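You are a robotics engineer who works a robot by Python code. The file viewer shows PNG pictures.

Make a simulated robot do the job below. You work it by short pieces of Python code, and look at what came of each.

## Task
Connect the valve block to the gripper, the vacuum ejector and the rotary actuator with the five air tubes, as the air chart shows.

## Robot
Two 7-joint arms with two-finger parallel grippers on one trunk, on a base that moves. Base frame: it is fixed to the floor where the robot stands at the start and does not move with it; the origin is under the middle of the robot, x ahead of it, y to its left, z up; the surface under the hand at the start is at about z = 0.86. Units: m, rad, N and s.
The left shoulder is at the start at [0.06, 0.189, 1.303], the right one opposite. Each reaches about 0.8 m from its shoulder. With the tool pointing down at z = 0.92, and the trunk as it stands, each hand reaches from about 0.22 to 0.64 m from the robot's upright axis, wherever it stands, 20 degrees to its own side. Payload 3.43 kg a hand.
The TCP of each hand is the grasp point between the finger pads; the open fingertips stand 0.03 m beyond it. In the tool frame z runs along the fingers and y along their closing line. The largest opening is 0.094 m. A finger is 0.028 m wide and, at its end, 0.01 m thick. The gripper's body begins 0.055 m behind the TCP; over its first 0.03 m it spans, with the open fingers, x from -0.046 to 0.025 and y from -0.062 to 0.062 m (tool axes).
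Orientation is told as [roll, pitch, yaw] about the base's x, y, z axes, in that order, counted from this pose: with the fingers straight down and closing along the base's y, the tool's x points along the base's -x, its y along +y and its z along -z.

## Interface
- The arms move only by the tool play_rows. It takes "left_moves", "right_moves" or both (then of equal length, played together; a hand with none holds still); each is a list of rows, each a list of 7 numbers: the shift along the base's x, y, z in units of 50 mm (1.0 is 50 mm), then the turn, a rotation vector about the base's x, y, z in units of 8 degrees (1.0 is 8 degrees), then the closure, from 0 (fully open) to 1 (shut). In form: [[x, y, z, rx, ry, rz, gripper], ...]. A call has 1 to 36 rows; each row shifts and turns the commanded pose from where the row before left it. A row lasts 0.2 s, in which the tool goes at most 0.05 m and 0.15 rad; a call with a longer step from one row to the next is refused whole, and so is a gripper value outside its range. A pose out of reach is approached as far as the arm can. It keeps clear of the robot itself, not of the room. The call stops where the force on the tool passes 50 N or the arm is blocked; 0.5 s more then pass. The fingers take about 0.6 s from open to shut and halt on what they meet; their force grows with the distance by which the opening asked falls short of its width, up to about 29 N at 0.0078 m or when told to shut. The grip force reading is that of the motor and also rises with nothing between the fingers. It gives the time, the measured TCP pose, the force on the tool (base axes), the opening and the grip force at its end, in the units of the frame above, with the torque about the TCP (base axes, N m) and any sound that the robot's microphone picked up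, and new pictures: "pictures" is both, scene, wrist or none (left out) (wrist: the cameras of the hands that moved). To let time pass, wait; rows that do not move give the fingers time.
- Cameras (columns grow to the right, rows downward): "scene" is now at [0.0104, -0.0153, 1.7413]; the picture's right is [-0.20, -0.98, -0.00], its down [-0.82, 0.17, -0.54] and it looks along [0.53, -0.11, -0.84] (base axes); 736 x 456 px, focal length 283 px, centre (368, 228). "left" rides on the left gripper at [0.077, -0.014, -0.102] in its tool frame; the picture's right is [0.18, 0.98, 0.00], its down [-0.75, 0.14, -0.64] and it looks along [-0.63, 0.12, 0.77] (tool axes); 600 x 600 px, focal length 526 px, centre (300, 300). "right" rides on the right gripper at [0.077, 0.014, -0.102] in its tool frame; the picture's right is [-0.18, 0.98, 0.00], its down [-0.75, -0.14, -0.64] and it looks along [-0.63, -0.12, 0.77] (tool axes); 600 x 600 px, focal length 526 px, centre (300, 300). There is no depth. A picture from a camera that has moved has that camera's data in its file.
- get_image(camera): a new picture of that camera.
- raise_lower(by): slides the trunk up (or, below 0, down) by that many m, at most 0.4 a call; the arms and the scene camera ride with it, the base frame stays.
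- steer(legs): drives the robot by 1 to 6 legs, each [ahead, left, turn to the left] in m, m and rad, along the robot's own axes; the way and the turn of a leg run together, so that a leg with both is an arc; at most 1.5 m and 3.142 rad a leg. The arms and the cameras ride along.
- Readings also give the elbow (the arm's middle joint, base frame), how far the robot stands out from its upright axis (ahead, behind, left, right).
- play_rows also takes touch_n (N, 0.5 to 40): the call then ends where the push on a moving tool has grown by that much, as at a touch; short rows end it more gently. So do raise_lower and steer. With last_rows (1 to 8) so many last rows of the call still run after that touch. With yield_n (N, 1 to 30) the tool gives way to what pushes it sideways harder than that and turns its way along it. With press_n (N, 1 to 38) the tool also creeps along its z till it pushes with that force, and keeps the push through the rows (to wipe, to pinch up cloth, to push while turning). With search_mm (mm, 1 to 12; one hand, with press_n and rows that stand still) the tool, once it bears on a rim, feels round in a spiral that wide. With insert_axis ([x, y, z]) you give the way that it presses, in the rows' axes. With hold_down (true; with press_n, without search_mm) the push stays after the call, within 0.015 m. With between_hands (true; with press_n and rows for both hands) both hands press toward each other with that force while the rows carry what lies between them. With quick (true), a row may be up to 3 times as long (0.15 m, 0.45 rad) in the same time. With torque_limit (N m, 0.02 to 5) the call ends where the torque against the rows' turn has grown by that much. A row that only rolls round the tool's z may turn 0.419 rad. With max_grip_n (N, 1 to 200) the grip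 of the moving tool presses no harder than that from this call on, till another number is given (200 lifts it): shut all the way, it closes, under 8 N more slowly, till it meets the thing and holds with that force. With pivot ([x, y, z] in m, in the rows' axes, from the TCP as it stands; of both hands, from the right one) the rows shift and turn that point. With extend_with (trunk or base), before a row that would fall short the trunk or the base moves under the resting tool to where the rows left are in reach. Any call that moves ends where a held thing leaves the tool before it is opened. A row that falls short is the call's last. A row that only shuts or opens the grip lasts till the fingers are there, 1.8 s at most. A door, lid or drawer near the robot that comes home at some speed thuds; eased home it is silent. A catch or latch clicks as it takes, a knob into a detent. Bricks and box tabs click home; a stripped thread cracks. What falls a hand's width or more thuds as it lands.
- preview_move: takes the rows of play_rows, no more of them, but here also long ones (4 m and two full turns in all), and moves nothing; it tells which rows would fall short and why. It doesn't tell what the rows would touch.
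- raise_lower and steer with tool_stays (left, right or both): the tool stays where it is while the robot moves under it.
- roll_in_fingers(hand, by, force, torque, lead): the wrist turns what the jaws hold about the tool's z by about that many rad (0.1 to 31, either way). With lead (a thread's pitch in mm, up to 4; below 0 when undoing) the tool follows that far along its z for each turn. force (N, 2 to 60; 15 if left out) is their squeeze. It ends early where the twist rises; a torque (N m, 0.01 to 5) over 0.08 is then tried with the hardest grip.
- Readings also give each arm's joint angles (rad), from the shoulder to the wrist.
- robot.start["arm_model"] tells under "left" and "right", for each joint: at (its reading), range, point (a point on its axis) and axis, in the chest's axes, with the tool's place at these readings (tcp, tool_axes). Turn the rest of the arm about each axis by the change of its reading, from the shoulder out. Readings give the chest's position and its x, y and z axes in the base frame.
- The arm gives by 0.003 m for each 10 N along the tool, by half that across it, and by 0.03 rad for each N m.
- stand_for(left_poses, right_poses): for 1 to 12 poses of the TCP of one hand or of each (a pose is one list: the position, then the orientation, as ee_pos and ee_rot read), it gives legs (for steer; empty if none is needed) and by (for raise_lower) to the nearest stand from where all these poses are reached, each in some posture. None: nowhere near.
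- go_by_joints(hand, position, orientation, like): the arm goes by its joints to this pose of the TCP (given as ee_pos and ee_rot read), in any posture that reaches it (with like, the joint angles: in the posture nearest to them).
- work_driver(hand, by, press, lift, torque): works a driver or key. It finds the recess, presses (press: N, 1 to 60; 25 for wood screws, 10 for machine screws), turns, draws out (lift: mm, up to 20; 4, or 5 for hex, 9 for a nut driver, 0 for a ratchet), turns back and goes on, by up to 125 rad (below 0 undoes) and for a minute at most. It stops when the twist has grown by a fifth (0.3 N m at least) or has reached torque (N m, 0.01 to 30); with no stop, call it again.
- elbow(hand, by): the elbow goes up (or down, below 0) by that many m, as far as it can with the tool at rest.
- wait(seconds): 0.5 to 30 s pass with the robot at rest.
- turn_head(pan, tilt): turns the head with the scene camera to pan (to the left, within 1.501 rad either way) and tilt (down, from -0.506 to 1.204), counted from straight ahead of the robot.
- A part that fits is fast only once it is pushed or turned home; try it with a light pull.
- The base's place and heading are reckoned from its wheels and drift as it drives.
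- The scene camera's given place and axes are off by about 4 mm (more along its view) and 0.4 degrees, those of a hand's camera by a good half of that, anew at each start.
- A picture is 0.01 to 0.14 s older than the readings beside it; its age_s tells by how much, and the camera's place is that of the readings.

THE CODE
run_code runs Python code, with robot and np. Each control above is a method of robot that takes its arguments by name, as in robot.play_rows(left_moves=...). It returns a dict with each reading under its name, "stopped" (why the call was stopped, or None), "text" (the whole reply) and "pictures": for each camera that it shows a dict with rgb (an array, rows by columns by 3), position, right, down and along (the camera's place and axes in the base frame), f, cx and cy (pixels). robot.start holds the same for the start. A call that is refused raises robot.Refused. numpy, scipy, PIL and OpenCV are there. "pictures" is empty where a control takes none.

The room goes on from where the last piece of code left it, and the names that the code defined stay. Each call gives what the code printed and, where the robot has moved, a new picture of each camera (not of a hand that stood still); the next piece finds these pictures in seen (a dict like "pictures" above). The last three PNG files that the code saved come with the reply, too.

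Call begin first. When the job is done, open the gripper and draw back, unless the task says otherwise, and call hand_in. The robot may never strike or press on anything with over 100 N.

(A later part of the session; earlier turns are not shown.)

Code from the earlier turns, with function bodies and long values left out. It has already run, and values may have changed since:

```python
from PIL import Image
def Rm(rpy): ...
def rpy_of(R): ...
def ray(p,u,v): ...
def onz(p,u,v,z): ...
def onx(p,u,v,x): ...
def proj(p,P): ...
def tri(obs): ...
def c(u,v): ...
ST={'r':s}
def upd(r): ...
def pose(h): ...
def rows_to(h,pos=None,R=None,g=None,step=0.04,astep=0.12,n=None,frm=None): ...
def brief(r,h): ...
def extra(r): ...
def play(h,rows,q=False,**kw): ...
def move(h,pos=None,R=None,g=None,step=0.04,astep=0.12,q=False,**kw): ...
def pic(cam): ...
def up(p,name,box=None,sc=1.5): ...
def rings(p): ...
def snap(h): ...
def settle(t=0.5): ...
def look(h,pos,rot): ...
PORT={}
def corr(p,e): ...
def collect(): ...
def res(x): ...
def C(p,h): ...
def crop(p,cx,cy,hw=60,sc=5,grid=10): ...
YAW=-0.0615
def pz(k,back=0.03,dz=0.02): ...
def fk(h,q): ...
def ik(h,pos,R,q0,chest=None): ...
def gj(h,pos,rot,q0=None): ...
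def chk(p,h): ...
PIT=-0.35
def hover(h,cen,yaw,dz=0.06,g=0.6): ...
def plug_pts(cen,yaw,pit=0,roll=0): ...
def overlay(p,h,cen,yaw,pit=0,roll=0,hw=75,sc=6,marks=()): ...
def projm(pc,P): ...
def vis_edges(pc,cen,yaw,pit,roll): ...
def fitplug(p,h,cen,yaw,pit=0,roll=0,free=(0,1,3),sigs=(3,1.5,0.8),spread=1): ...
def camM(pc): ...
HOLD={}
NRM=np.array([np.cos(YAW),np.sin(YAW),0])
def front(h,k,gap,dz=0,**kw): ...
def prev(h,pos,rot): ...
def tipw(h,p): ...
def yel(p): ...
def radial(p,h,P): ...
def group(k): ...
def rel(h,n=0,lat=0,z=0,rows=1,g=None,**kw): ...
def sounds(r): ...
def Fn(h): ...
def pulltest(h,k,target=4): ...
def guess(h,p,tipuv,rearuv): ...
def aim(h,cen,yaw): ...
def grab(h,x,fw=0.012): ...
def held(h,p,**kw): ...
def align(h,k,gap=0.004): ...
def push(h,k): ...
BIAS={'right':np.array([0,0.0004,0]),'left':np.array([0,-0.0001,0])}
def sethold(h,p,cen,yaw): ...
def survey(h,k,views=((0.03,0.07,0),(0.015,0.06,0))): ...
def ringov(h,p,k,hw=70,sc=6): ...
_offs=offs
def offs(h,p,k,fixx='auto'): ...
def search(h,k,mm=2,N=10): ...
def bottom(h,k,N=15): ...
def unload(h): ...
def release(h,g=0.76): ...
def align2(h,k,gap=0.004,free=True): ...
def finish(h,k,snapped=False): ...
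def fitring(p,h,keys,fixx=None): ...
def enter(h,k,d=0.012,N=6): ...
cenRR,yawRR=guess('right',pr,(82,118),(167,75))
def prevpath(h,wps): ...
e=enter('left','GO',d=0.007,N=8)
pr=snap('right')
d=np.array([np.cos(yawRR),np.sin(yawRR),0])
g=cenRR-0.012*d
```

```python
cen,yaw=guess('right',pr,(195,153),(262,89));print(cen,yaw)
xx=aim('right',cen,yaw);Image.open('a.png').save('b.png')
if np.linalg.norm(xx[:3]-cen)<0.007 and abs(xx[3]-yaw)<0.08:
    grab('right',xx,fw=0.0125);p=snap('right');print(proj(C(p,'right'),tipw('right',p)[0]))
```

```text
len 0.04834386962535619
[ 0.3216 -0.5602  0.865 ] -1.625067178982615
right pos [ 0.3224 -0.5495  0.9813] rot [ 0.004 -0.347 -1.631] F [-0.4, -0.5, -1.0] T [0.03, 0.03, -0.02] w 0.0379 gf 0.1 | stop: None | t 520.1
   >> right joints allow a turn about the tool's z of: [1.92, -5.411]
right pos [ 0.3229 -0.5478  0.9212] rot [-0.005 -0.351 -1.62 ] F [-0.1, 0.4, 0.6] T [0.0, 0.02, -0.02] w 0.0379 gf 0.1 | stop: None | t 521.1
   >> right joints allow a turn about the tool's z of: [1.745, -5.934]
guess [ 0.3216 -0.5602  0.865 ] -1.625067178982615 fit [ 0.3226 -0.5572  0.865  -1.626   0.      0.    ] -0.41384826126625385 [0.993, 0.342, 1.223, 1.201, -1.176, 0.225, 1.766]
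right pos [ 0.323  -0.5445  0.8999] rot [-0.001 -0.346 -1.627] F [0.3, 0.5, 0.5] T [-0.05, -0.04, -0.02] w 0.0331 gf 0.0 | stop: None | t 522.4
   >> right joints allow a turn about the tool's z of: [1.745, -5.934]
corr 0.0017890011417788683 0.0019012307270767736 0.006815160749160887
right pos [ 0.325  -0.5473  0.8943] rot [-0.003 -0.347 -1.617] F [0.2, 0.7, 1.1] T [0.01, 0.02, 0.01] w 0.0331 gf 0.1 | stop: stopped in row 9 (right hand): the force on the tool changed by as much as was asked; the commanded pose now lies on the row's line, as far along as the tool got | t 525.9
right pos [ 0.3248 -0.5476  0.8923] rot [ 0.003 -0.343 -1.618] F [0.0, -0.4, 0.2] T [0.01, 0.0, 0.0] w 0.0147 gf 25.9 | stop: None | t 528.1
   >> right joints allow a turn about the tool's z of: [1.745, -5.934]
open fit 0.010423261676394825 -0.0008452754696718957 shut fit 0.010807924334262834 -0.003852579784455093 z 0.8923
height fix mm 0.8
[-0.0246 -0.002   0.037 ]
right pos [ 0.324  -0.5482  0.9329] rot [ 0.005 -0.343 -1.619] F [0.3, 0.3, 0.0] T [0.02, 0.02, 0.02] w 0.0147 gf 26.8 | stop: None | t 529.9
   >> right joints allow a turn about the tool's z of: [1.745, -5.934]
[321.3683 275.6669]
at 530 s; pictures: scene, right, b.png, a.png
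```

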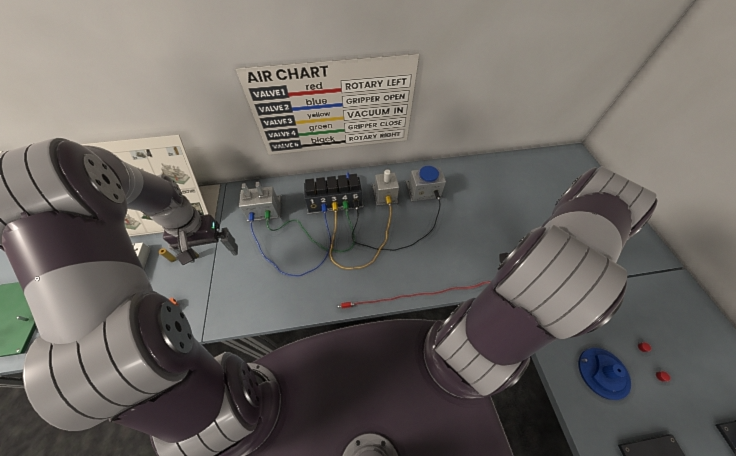

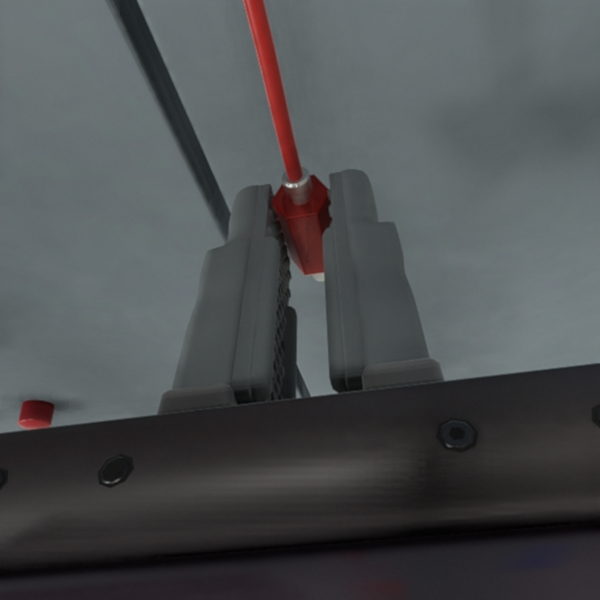

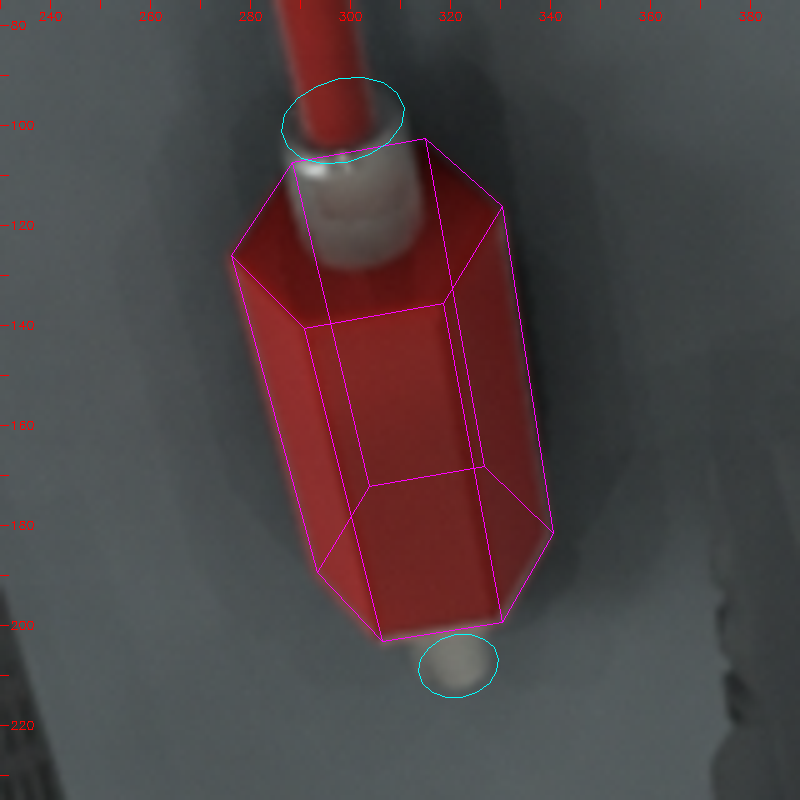

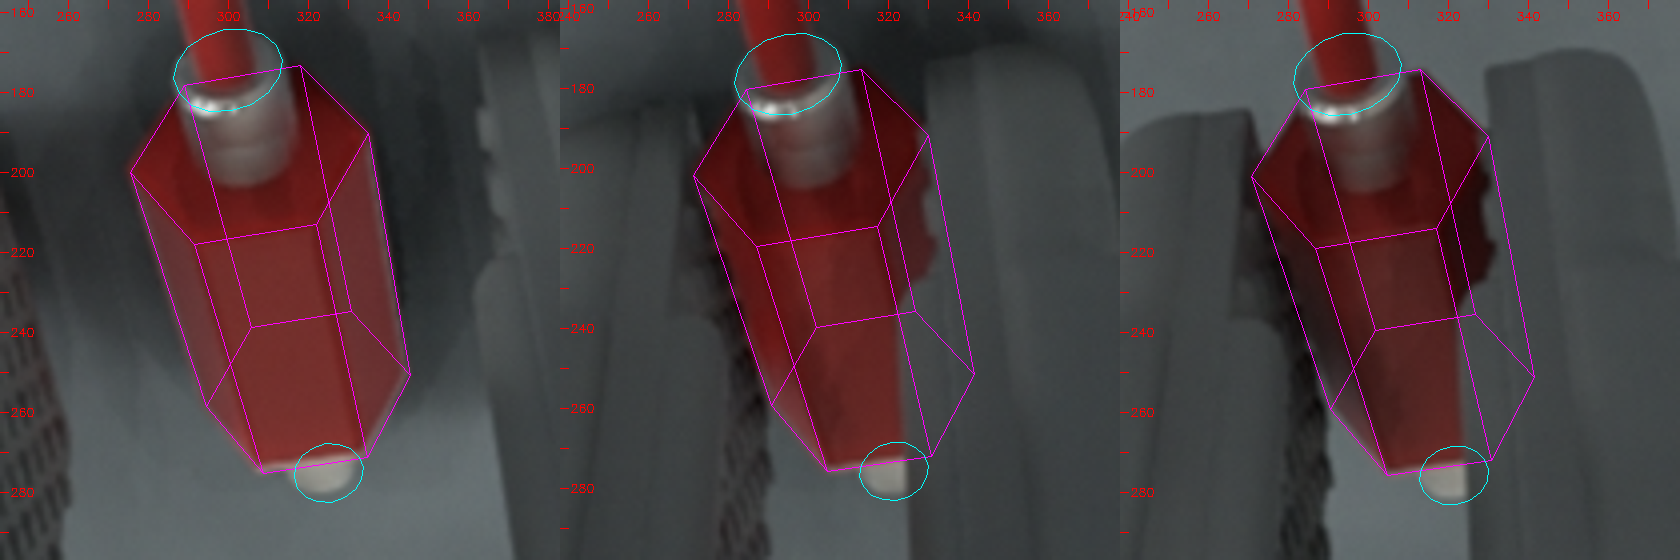

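```python
HOLD['right']['tipt'][2]=0.0385
for k in ('RL','RR'): PORT[k]=PORT[k]-0.0007*NRM+[0,0,0.0002]
BIAS['right']=np.array([0,0.0,-0.0001])
move('right',[0.45,-0.43,0.99],[0,PIT,-0.9],step=0.02,astep=0.08)
front('right','RL',0.045,0.04,step=0.02,astep=0.08);print(ST['r']['right_joint angles'])
align2('right','RL',free=False);e=enter('right','RL')
```

```text
right pos [ 0.4503 -0.4304  0.9886] rot [ 0.001 -0.358 -0.899] F [0.2, 0.1, 0.0] T [0.0, -0.01, 0.01] w 0.0147 gf 26.7 | stop: None | t 532.8
   >> right joints allow a turn about the tool's z of: [2.443, -5.934]
right pos [ 0.597  -0.3209  0.9721] rot [ 0.    -0.349 -0.066] F [-0.8, 0.6, 0.0] T [0.04, 0.01, 0.0] w 0.0147 gf 26.9 | stop: None | t 535.6
   >> right joints allow a turn about the tool's z of: [1.047, -5.061]
[0.316, 1.025, -0.211, 1.946, -2.046, -0.098, 1.812]
  ring shift [ 0.   0.1 -0.4] score 10.9 | hole-tip (n,lat,z) mm [ 7.1 -1.9 -2.3] axis lat,z 0.005 0.006
  ring shift [ 0.  -1.7 -0.8] score 10.1 | hole-tip (n,lat,z) mm [4.4 0.3 0.2] axis lat,z 0.003 0.008
right pos [ 0.6448 -0.3254  0.9305] rot [-0.001 -0.353 -0.059] F [-0.3, -0.1, 0.0] T [-0.01, 0.0, -0.01] w 0.0147 gf 26.5 | stop: None | t 542.8
stopped in row 9 (right hand): the force on the tool changed by as much as was asked; the commanded pose now lies on the row's line, as far along as the tool got
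  ring shift [ 0.  -0.7 -0.2] score 11.3 | hole-tip (n,lat,z) mm [-1.4 -0.1 -0.1] axis lat,z 0.006 0.008
at 543 s; pictures: scene, right, b.png, a.png
```

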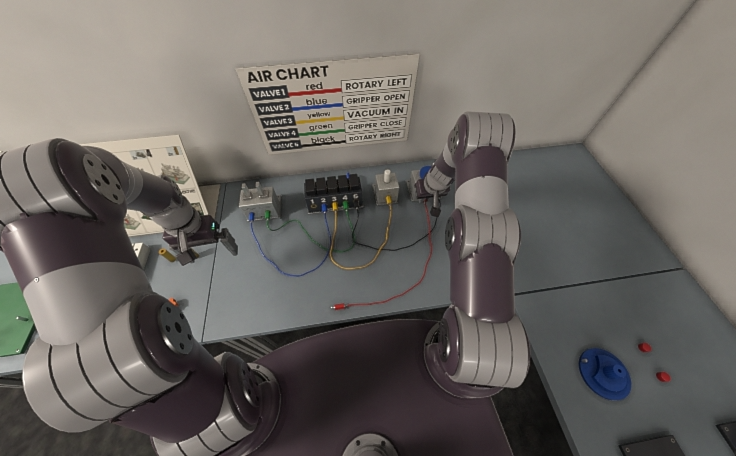

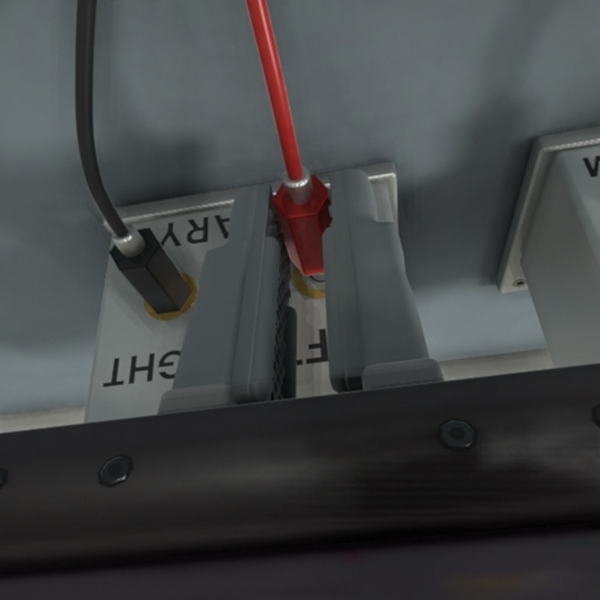

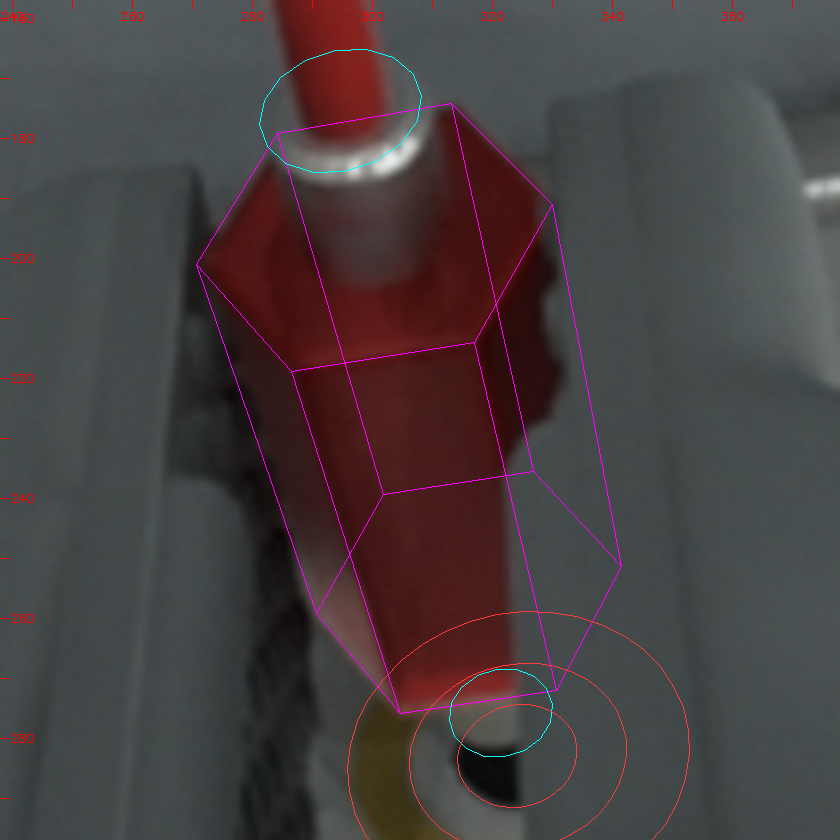

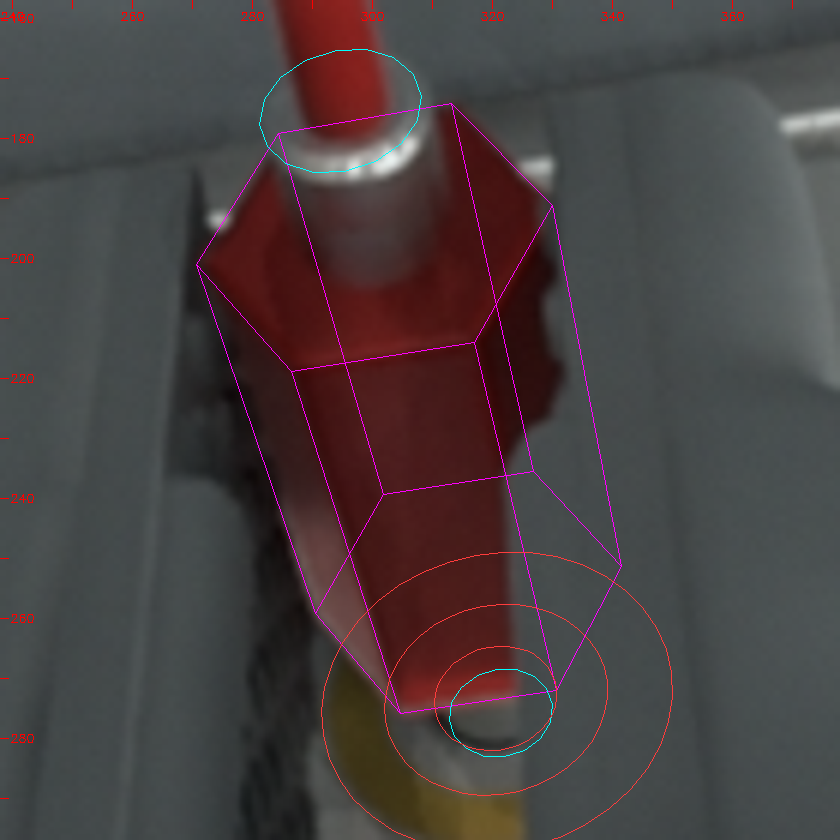

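```python
e=enter('right','RL',d=0.007,N=8)
if e[0]<-0.0035: print(finish('right','RL'))
```

```text
right pos [ 0.6494 -0.3255  0.9305] rot [ 0.003 -0.348 -0.056] F [-7.2, -0.2, 3.6] T [0.03, 0.05, 0.01] w 0.0147 gf 26.5 | stop: None | t 545.2
None
  ring shift [0.  0.  0.1] score 10.7 | hole-tip (n,lat,z) mm [-6.2 -0.   0.2] axis lat,z 0.006 0.004
0 [-9.5, 1.2, 3.8] None []
1 [-12.1, 1.9, 4.4] None []
2 [-13.2, 0.2, 4.7] None []
3 [-11.5, -0.3, 3.9] None ['heard: snap']
  ring shift [ 0.  -0.8 -0.3] score 8.7 | hole-tip (n,lat,z) mm [-10.9  -0.5  -0.6] axis lat,z 0.006 -0.001
  F [-15.0, 1.6, 4.1] [ 0.6561 -0.3266  0.932 ] []
  ring shift [ 0.9 -0.4 -0.4] score 8.2 | hole-tip (n,lat,z) mm [-11.9  -0.1  -0.1] axis lat,z 0.008 -0.004
0 [ 0.656  -0.3266  0.932 ] [-13.6, 2.7, 4.7] [] []
1 [ 0.656  -0.3265  0.9319] [-9.3, 0.2, 1.6] [] []
2 [ 0.656  -0.3265  0.9319] [-6.1, 1.3, 1.7] [] []
3 [ 0.6558 -0.3265  0.9317] [-2.8, 0.4, 1.9] [] []
4 [ 0.6557 -0.3265  0.9316] [-1.2, -0.5, 1.3] [] []
5 [ 0.6557 -0.3264  0.9316] [2.4, 0.2, 0.3] [] []
6 [ 0.6556 -0.3265  0.9316] [5.9, 0.7, 0.5] [] []
  ring shift [ 0. -0. -1.] score 8.9 | hole-tip (n,lat,z) mm [-12.4   0.2   0.2] axis lat,z 0.008 0.009
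  ring shift [ 0.7 -0.3 -1.4] score 8.2 | hole-tip (n,lat,z) mm [-11.7  -0.1  -0.2] axis lat,z 0.008 0.009
None []
right pos [ 0.6113 -0.3236  0.9913] rot [-0.001 -0.354 -0.055] F [0.1, 0.1, -1.2] T [0.05, -0.03, -0.02] w 0.0227 gf 0.0 | stop: None | t 562.6
   >> right joints allow a turn about the tool's z of: [0.698, -5.411]
True
at 563 s; pictures: scene, right, a.png
```

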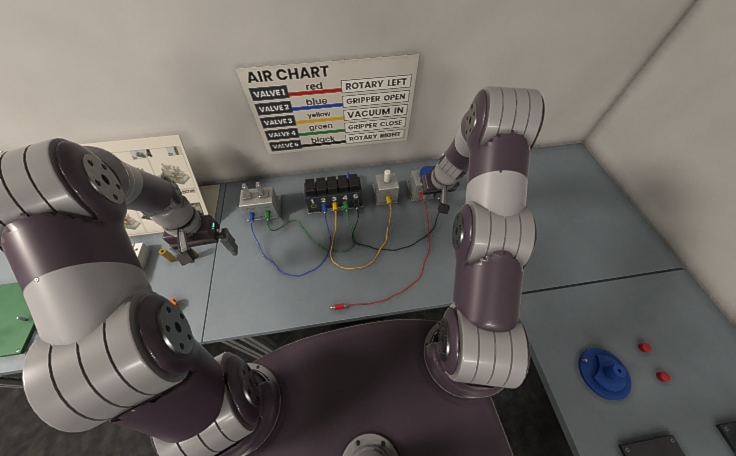

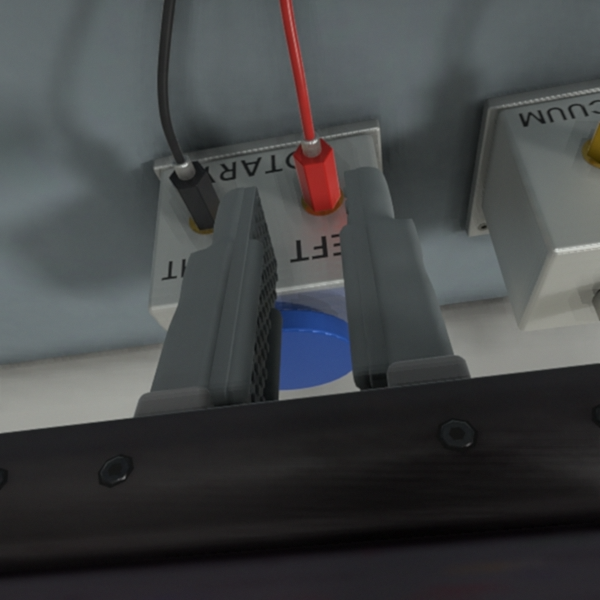

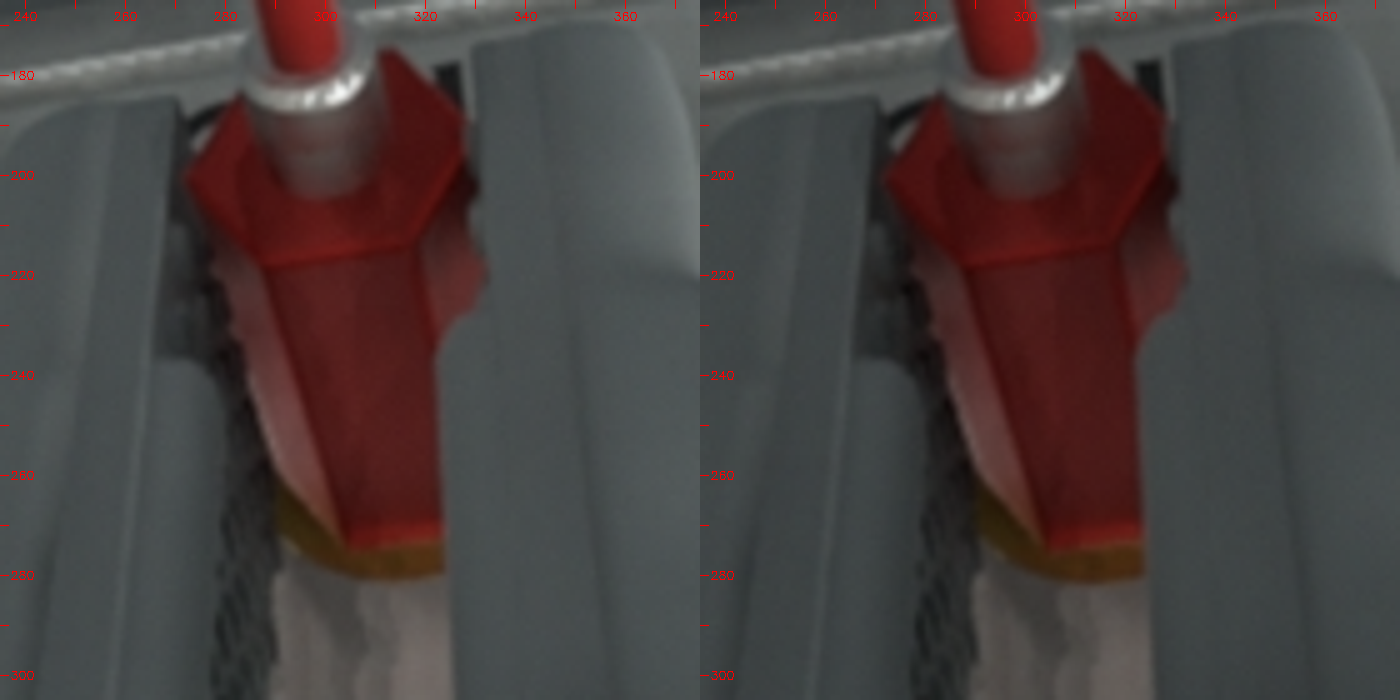

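```python
move('right',[0.56,-0.36,1.08],[0,PIT,YAW],g=0,q=True)
gj('right',[0.48,-0.42,1.08],[0,0,0])
move('left',[0.345,0.04,1.02],[0,0,0.5],g=0);settle();pl=snap('left')
```

```text
ik [ 0.6   0.25  0.76  1.32 -0.    0.81 -0.6 ] 0.0
right pos [ 0.4798 -0.4197  1.0798] rot [0.001 0.005 0.002] F [-0.5, -0.5, 0.0] T [0.02, -0.02, 0.01] w 0.0943 gf 0.0 | stop: None | t 567.1
[0.595, 0.543, 0.091, 1.772, -0.003, 0.738, -0.595]
left pos [0.3449 0.0406 1.0192] rot [-0.001 -0.007  0.504] F [0.7, 0.0, 0.6] T [0.02, 0.0, -0.01] w 0.0939 gf 0.0 | stop: None | t 569.3
   >> left joints allow a turn about the tool's z of: [4.014, -1.745]
at 570 s; pictures: scene, right, left
```

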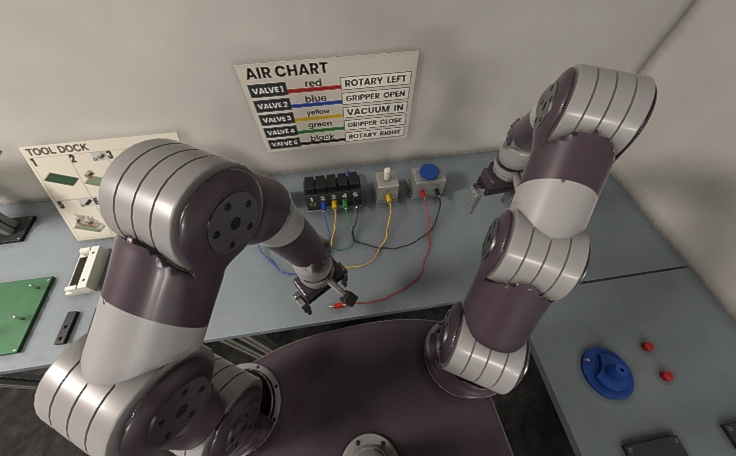

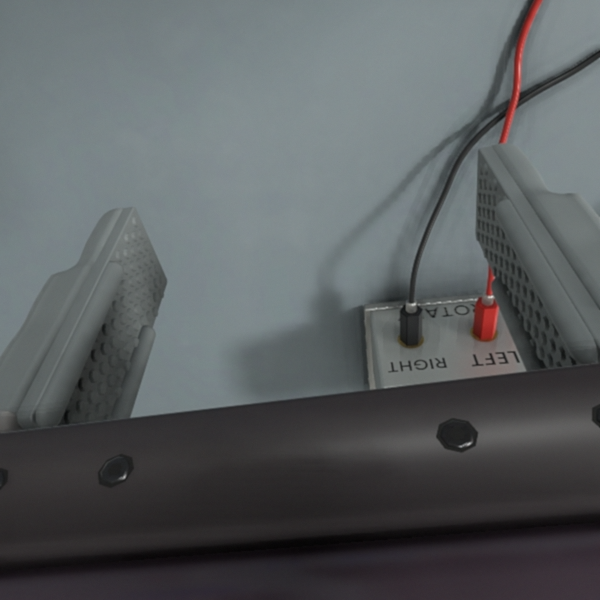

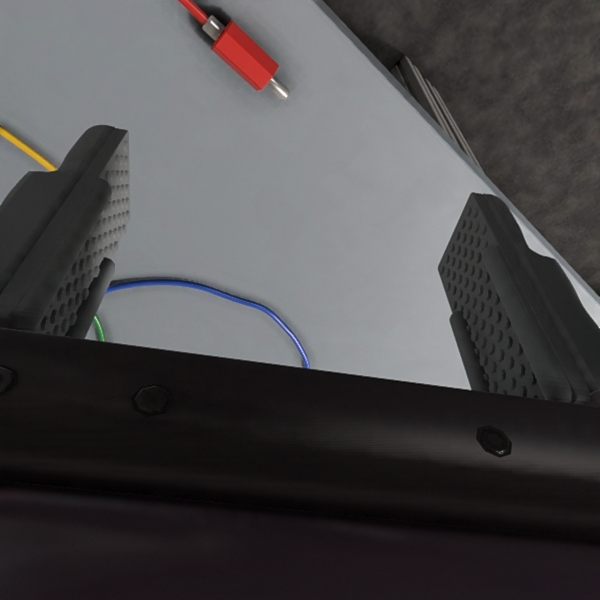

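```python
cen,yaw=guess('left',pl,(287,98),(206,21));print(cen,yaw,ST['r']['left_joint angles'])
d=np.array([np.cos(yaw),np.sin(yaw),0]);g=cen-0.012*d
prevpath('left',[([g[0],g[1],0.98],[0,PIT,yaw]),([g[0],g[1],0.893],[0,PIT,yaw])])
prevpath('left',[([g[0],g[1],0.98],[0,PIT,yaw+0.06]),([g[0],g[1],0.893],[0,PIT,yaw+0.06])])
print(ik('left',np.array([g[0],g[1],0.893]),Rm([0,PIT,yaw]),np.array([-0.8,0.3,1.2,1.4,-0.6,0.5,2.8])))
```

```text
len 0.04883681384150573
[0.3572 0.0154 0.865 ] 1.503855711985614 [-0.627, 0.11, 0.635, 2.145, -0.007, 0.248, 1.136]
10 every row is in reach
10 every row is in reach
(array([-0.8769,  0.4409,  1.1296,  1.3021, -0.4492,  0.5753,  2.7963]), np.float64(4.389564755114482e-06))
at 570 s; pictures: scene
```

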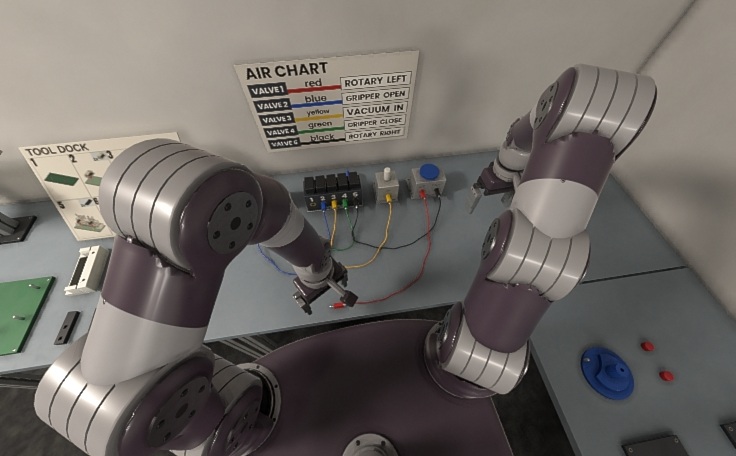

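```python
xx=aim('left',cen,yaw);Image.open('a.png').save('b.png')
if np.linalg.norm(xx[:3]-cen)<0.007 and abs(xx[3]-yaw)<0.08:
    grab('left',xx,fw=0.013);p=snap('left');print(proj(C(p,'left'),tipw('left',p)[0]))
```

```text
left pos [0.3562 0.0029 0.9798] rot [ 0.002 -0.351  1.5  ] F [0.5, 0.0, 0.6] T [0.0, -0.02, -0.02] w 0.0375 gf 0.1 | stop: None | t 572.2
   >> left joints allow a turn about the tool's z of: [5.76, -0.175]
left pos [0.357  0.0046 0.9216] rot [-0.003 -0.354  1.511] F [0.7, 0.3, 0.7] T [0.0, -0.04, 0.01] w 0.0375 gf 0.0 | stop: None | t 573.9
   >> left joints allow a turn about the tool's z of: [5.934, -0.175]
guess [0.3572 0.0154 0.865 ] 1.503855711985614 fit [0.3584 0.0175 0.865  1.5189 0.     0.    ] -0.5599960566195471 [-0.876, 0.464, 0.937, 1.508, -0.483, 0.541, 2.841]
left pos [0.3564 0.0071 0.8992] rot [ 0.    -0.345  1.513] F [0.3, 0.1, -0.1] T [-0.01, -0.02, 0.02] w 0.0332 gf 0.1 | stop: None | t 575.3
   >> left joints allow a turn about the tool's z of: [6.109, -0.175]
corr -0.003526174054868875 0.0018948997898606968 0.011648450453558779
left pos [0.355  0.0029 0.8935] rot [-0.001 -0.346  1.527] F [0.2, -1.0, -0.1] T [0.01, 0.01, 0.01] w 0.0332 gf 0.1 | stop: stopped in row 8 (left hand): the force on the tool changed by as much as was asked; the commanded pose now lies on the row's line, as far along as the tool got | t 578.5
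left pos [0.3551 0.0025 0.8933] rot [-0.001 -0.348  1.527] F [-0.9, -0.2, 2.3] T [-0.03, 0.04, -0.01] w 0.0147 gf 26.3 | stop: None | t 580.6
   >> left joints allow a turn about the tool's z of: [6.109, -0.175]
open fit 0.01420764790697684 -0.0040064893228410545 shut fit 0.015162304013265168 -0.004085825322037575 z 0.8933
height fix mm 0.7
[-0.0283 -0.002   0.0396]
left pos [0.3525 0.0015 0.9325] rot [-0.001 -0.348  1.527] F [0.1, -0.2, 0.0] T [0.0, 0.01, -0.02] w 0.0147 gf 26.4 | stop: None | t 582.3
   >> left joints allow a turn about the tool's z of: [5.934, -0.175]
[280.5292 268.1747]
at 583 s; pictures: scene, left, b.png, a.png
```

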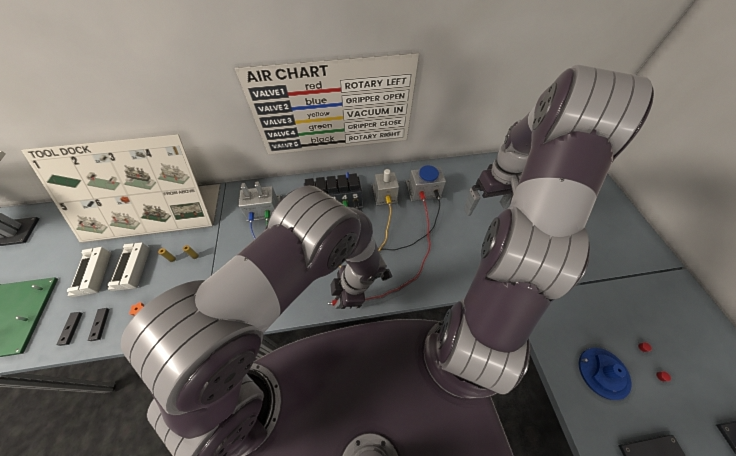

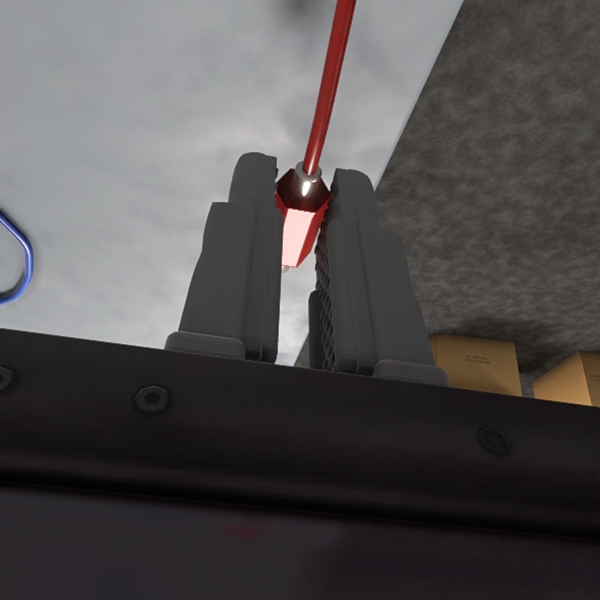

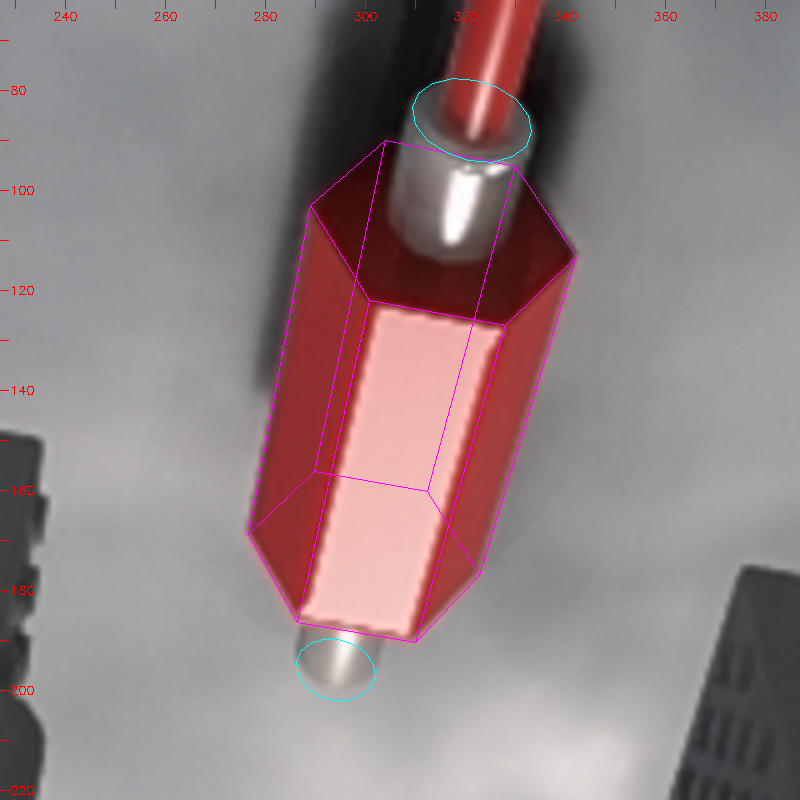

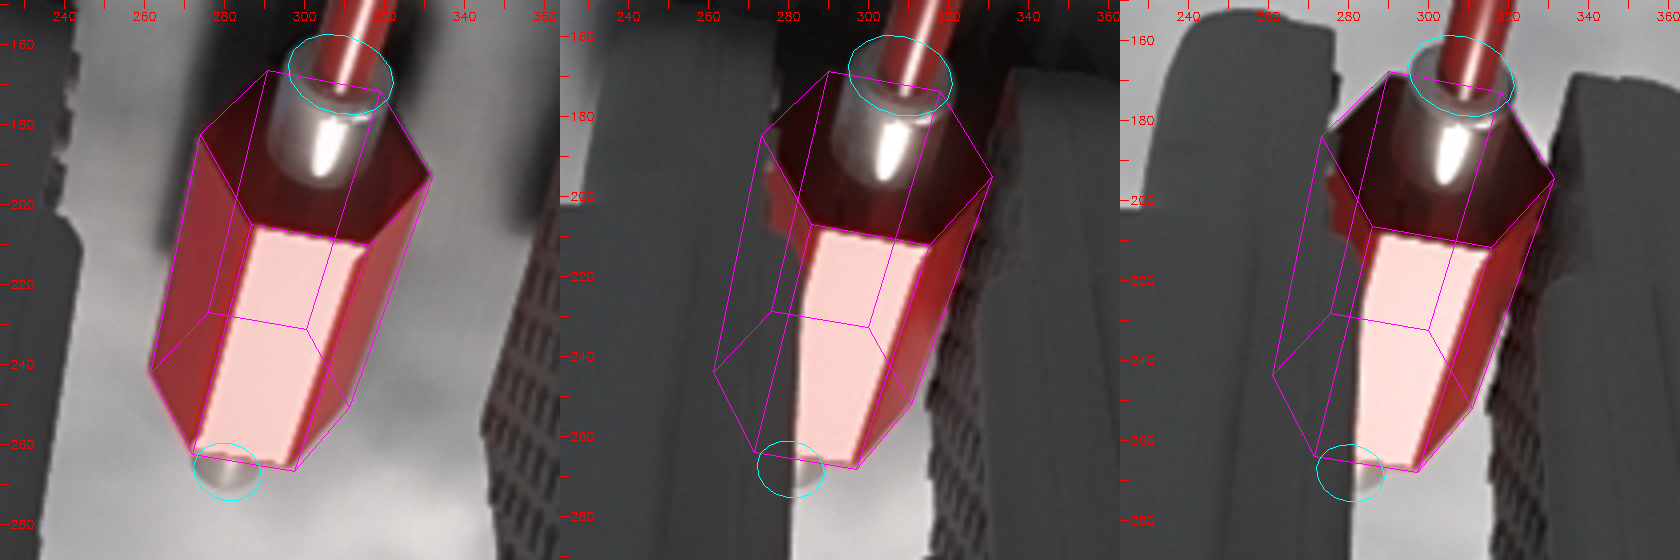

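```python
BIAS['left']=np.array([0,0.0003,0])
move('left',[0.42,0.03,0.985],[0,PIT,1.1],step=0.02,astep=0.08)
move('left',[0.53,0.05,0.985],[0,PIT,0.4],step=0.02,astep=0.08)
front('left','V1',0.035,0.025,step=0.02,astep=0.08);settle();print(ST['r']['left_joint angles'])
p=snap('left');e,_=offs('left',p,'V1');Image.fromarray(held('left',p,hw=100,sc=4)).save('a.png')
```

```text
left pos [0.4232 0.0303 0.9852] rot [-0.002 -0.348  1.098] F [-0.1, -0.6, 0.7] T [0.02, 0.0, 0.01] w 0.0147 gf 25.9 | stop: None | t 584.5
   >> left joints allow a turn about the tool's z of: [5.585, -0.698]
left pos [0.5288 0.0496 0.9833] rot [ 0.006 -0.354  0.399] F [0.1, -0.2, 0.3] T [-0.02, -0.03, -0.01] w 0.0147 gf 25.6 | stop: None | t 586.7
   >> left joints allow a turn about the tool's z of: [5.236, -1.745]
left pos [0.6244 0.0549 0.957 ] rot [-0.001 -0.344 -0.058] F [0.4, 0.4, 0.1] T [0.0, 0.03, 0.01] w 0.0147 gf 26.6 | stop: None | t 588.3
   >> left joints allow a turn about the tool's z of: [3.84, -2.443]
[-0.302, 0.925, 0.14, 1.613, -0.559, 0.15, 0.78]
  ring shift [0.8 1.7 2.2] score 32.2 | hole-tip (n,lat,z) mm [ 33.1  -0.4 -24.6] axis lat,z -0.001 -0.003
at 589 s; pictures: scene, left, a.png
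```

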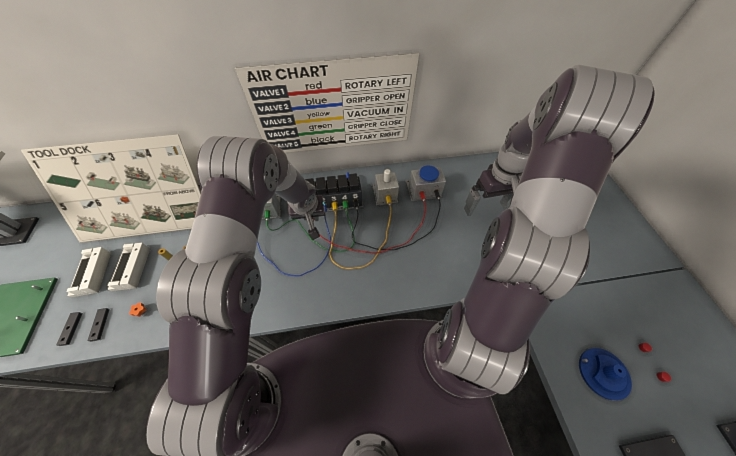

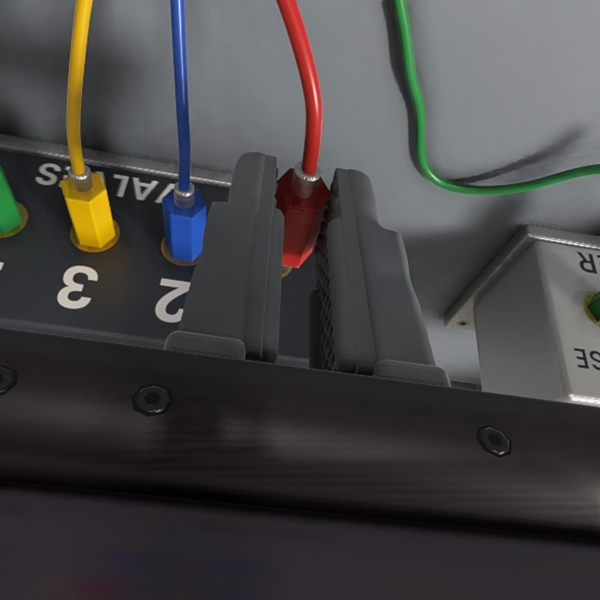

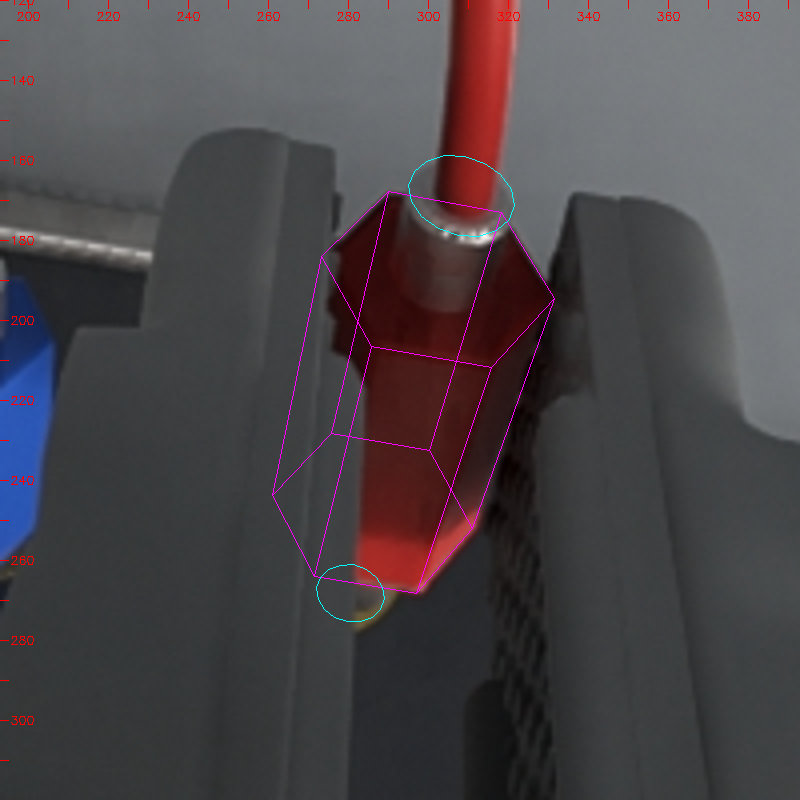

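```python
PORT['V1']=PORT['V1']+0.001*NRM
_group=group
def group(k): return ['V1'] if k=='V1' else _group(k)
def offs(h,p,k,fixx=0): return _offs(h,p,k,0)
align2('left','V1',free=False);e=enter('left','V1')
```

```text
ring shift [ 0.  -0.9 -0.1] score 6.8 | hole-tip (n,lat,z) mm [ 3.1 -0.3 -1.1] axis lat,z -0.009 0.009
  ring shift [ 0.   0.9 -1. ] score 9.0 | hole-tip (n,lat,z) mm [ 5.9  0.7 -0.6] axis lat,z -0.008 0.008
  ring shift [ 0.  -0.9 -0.7] score 7.7 | hole-tip (n,lat,z) mm [ 3.1 -0.1  0.8] axis lat,z -0.009 0.007
  ring shift [ 0.  -0.2  0.2] score 8.2 | hole-tip (n,lat,z) mm [ 4.6  0.8 -0.6] axis lat,z -0.009 0.008
left pos [0.6661 0.0515 0.9311] rot [-0.003 -0.357 -0.067] F [-1.8, -0.1, 1.7] T [-0.04, -0.04, -0.04] w 0.0147 gf 25.8 | stop: None | t 600.8
stopped in row 15 (left hand): the force on the tool changed by as much as was asked; the commanded pose now lies on the row's line, as far along as the tool got
  ring shift [ 0.  -1.2 -1. ] score 5.1 | hole-tip (n,lat,z) mm [-6.1  0.1  0.3] axis lat,z -0.01 0.008
at 601 s; pictures: scene, left, b.png, a.png
```

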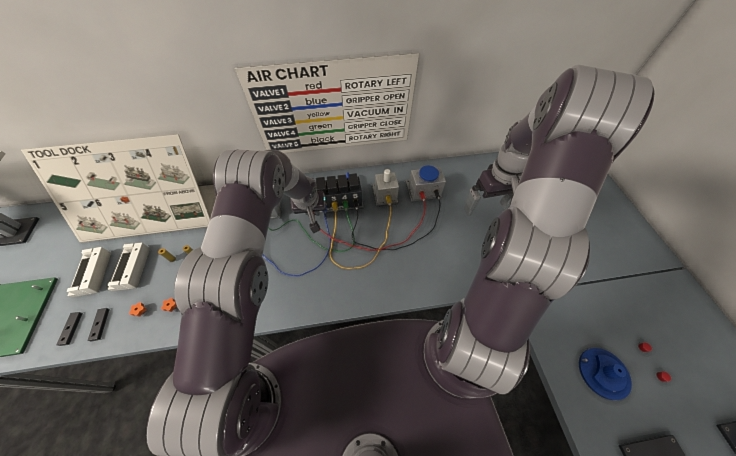

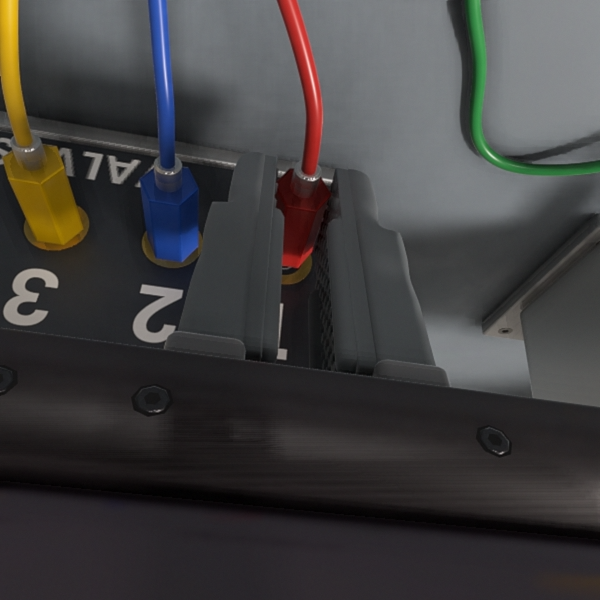

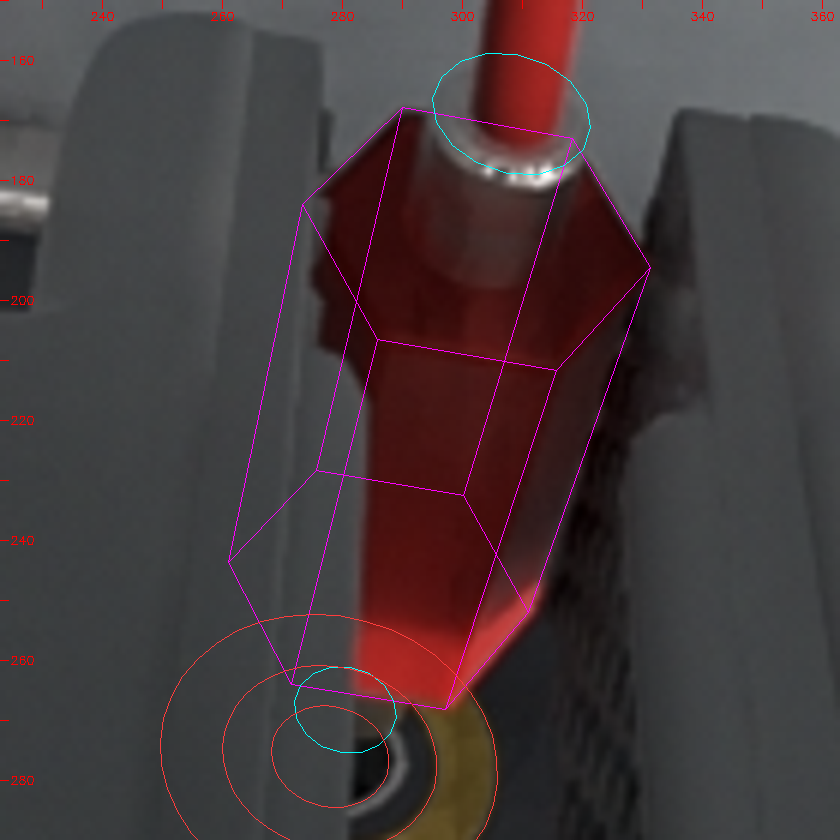

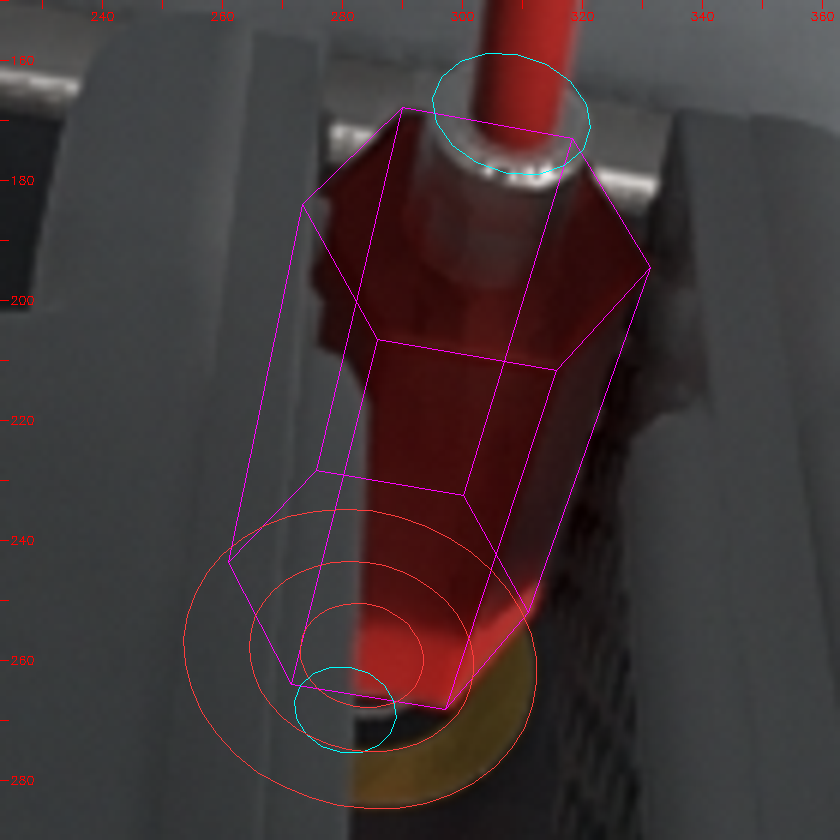

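```python
print(finish('left','V1'))
```

```text
0 [-5.0, 0.4, 1.9] None []
1 [-9.3, -2.0, 2.3] None []
2 [-9.4, -1.5, 2.6] None []
3 [-12.2, -2.1, 2.9] None []
4 [-10.8, -2.2, 2.8] None ['heard: snap']
  ring shift [0.  1.  1.1] score 4.0 | hole-tip (n,lat,z) mm [-12.5   0.1   0.4] axis lat,z -0.012 -0.002
  F [-13.8, -0.9, 2.8] [0.6726 0.0513 0.9306] []
  F [-16.7, -3.3, 4.1] [0.6727 0.0514 0.9307] []
  ring shift [-0.2  0.2 -0.1] score 4.0 | hole-tip (n,lat,z) mm [-13.4  -0.1   1.1] axis lat,z -0.011 -0.008
0 [0.6726 0.0513 0.9306] [-13.0, -1.5, 3.3] [] []
1 [0.6726 0.0513 0.9305] [-12.2, -1.3, 1.3] [] []
2 [0.6725 0.0513 0.9305] [-10.2, -2.3, 2.6] [] []
3 [0.6725 0.0514 0.9304] [-8.1, -3.0, 1.6] [] []
4 [0.6724 0.0513 0.9303] [-3.0, -1.2, 0.8] [] []
5 [0.6723 0.0513 0.9302] [-0.7, -0.8, -0.1] [] []
6 [0.6722 0.0514 0.9301] [3.1, -1.9, -1.0] [] []
7 [0.6721 0.0513 0.93  ] [6.7, -0.2, -2.1] [] []
  ring shift [0.  1.1 0.8] score 4.0 | hole-tip (n,lat,z) mm [-13.3  -0.1   0.9] axis lat,z -0.007 0.012
  ring shift [ 1.6  1.3 -0.2] score 3.9 | hole-tip (n,lat,z) mm [-11.6   0.1  -0.1] axis lat,z -0.007 0.012
None []
left pos [0.6282 0.053  0.99  ] rot [ 0.    -0.357 -0.068] F [1.4, 0.9, -0.5] T [0.0, -0.01, -0.02] w 0.023 gf 0.0 | stop: None | t 622.7
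   >> left joints allow a turn about the tool's z of: [3.665, -2.443]
True
at 623 s; pictures: scene, left, a.png
```

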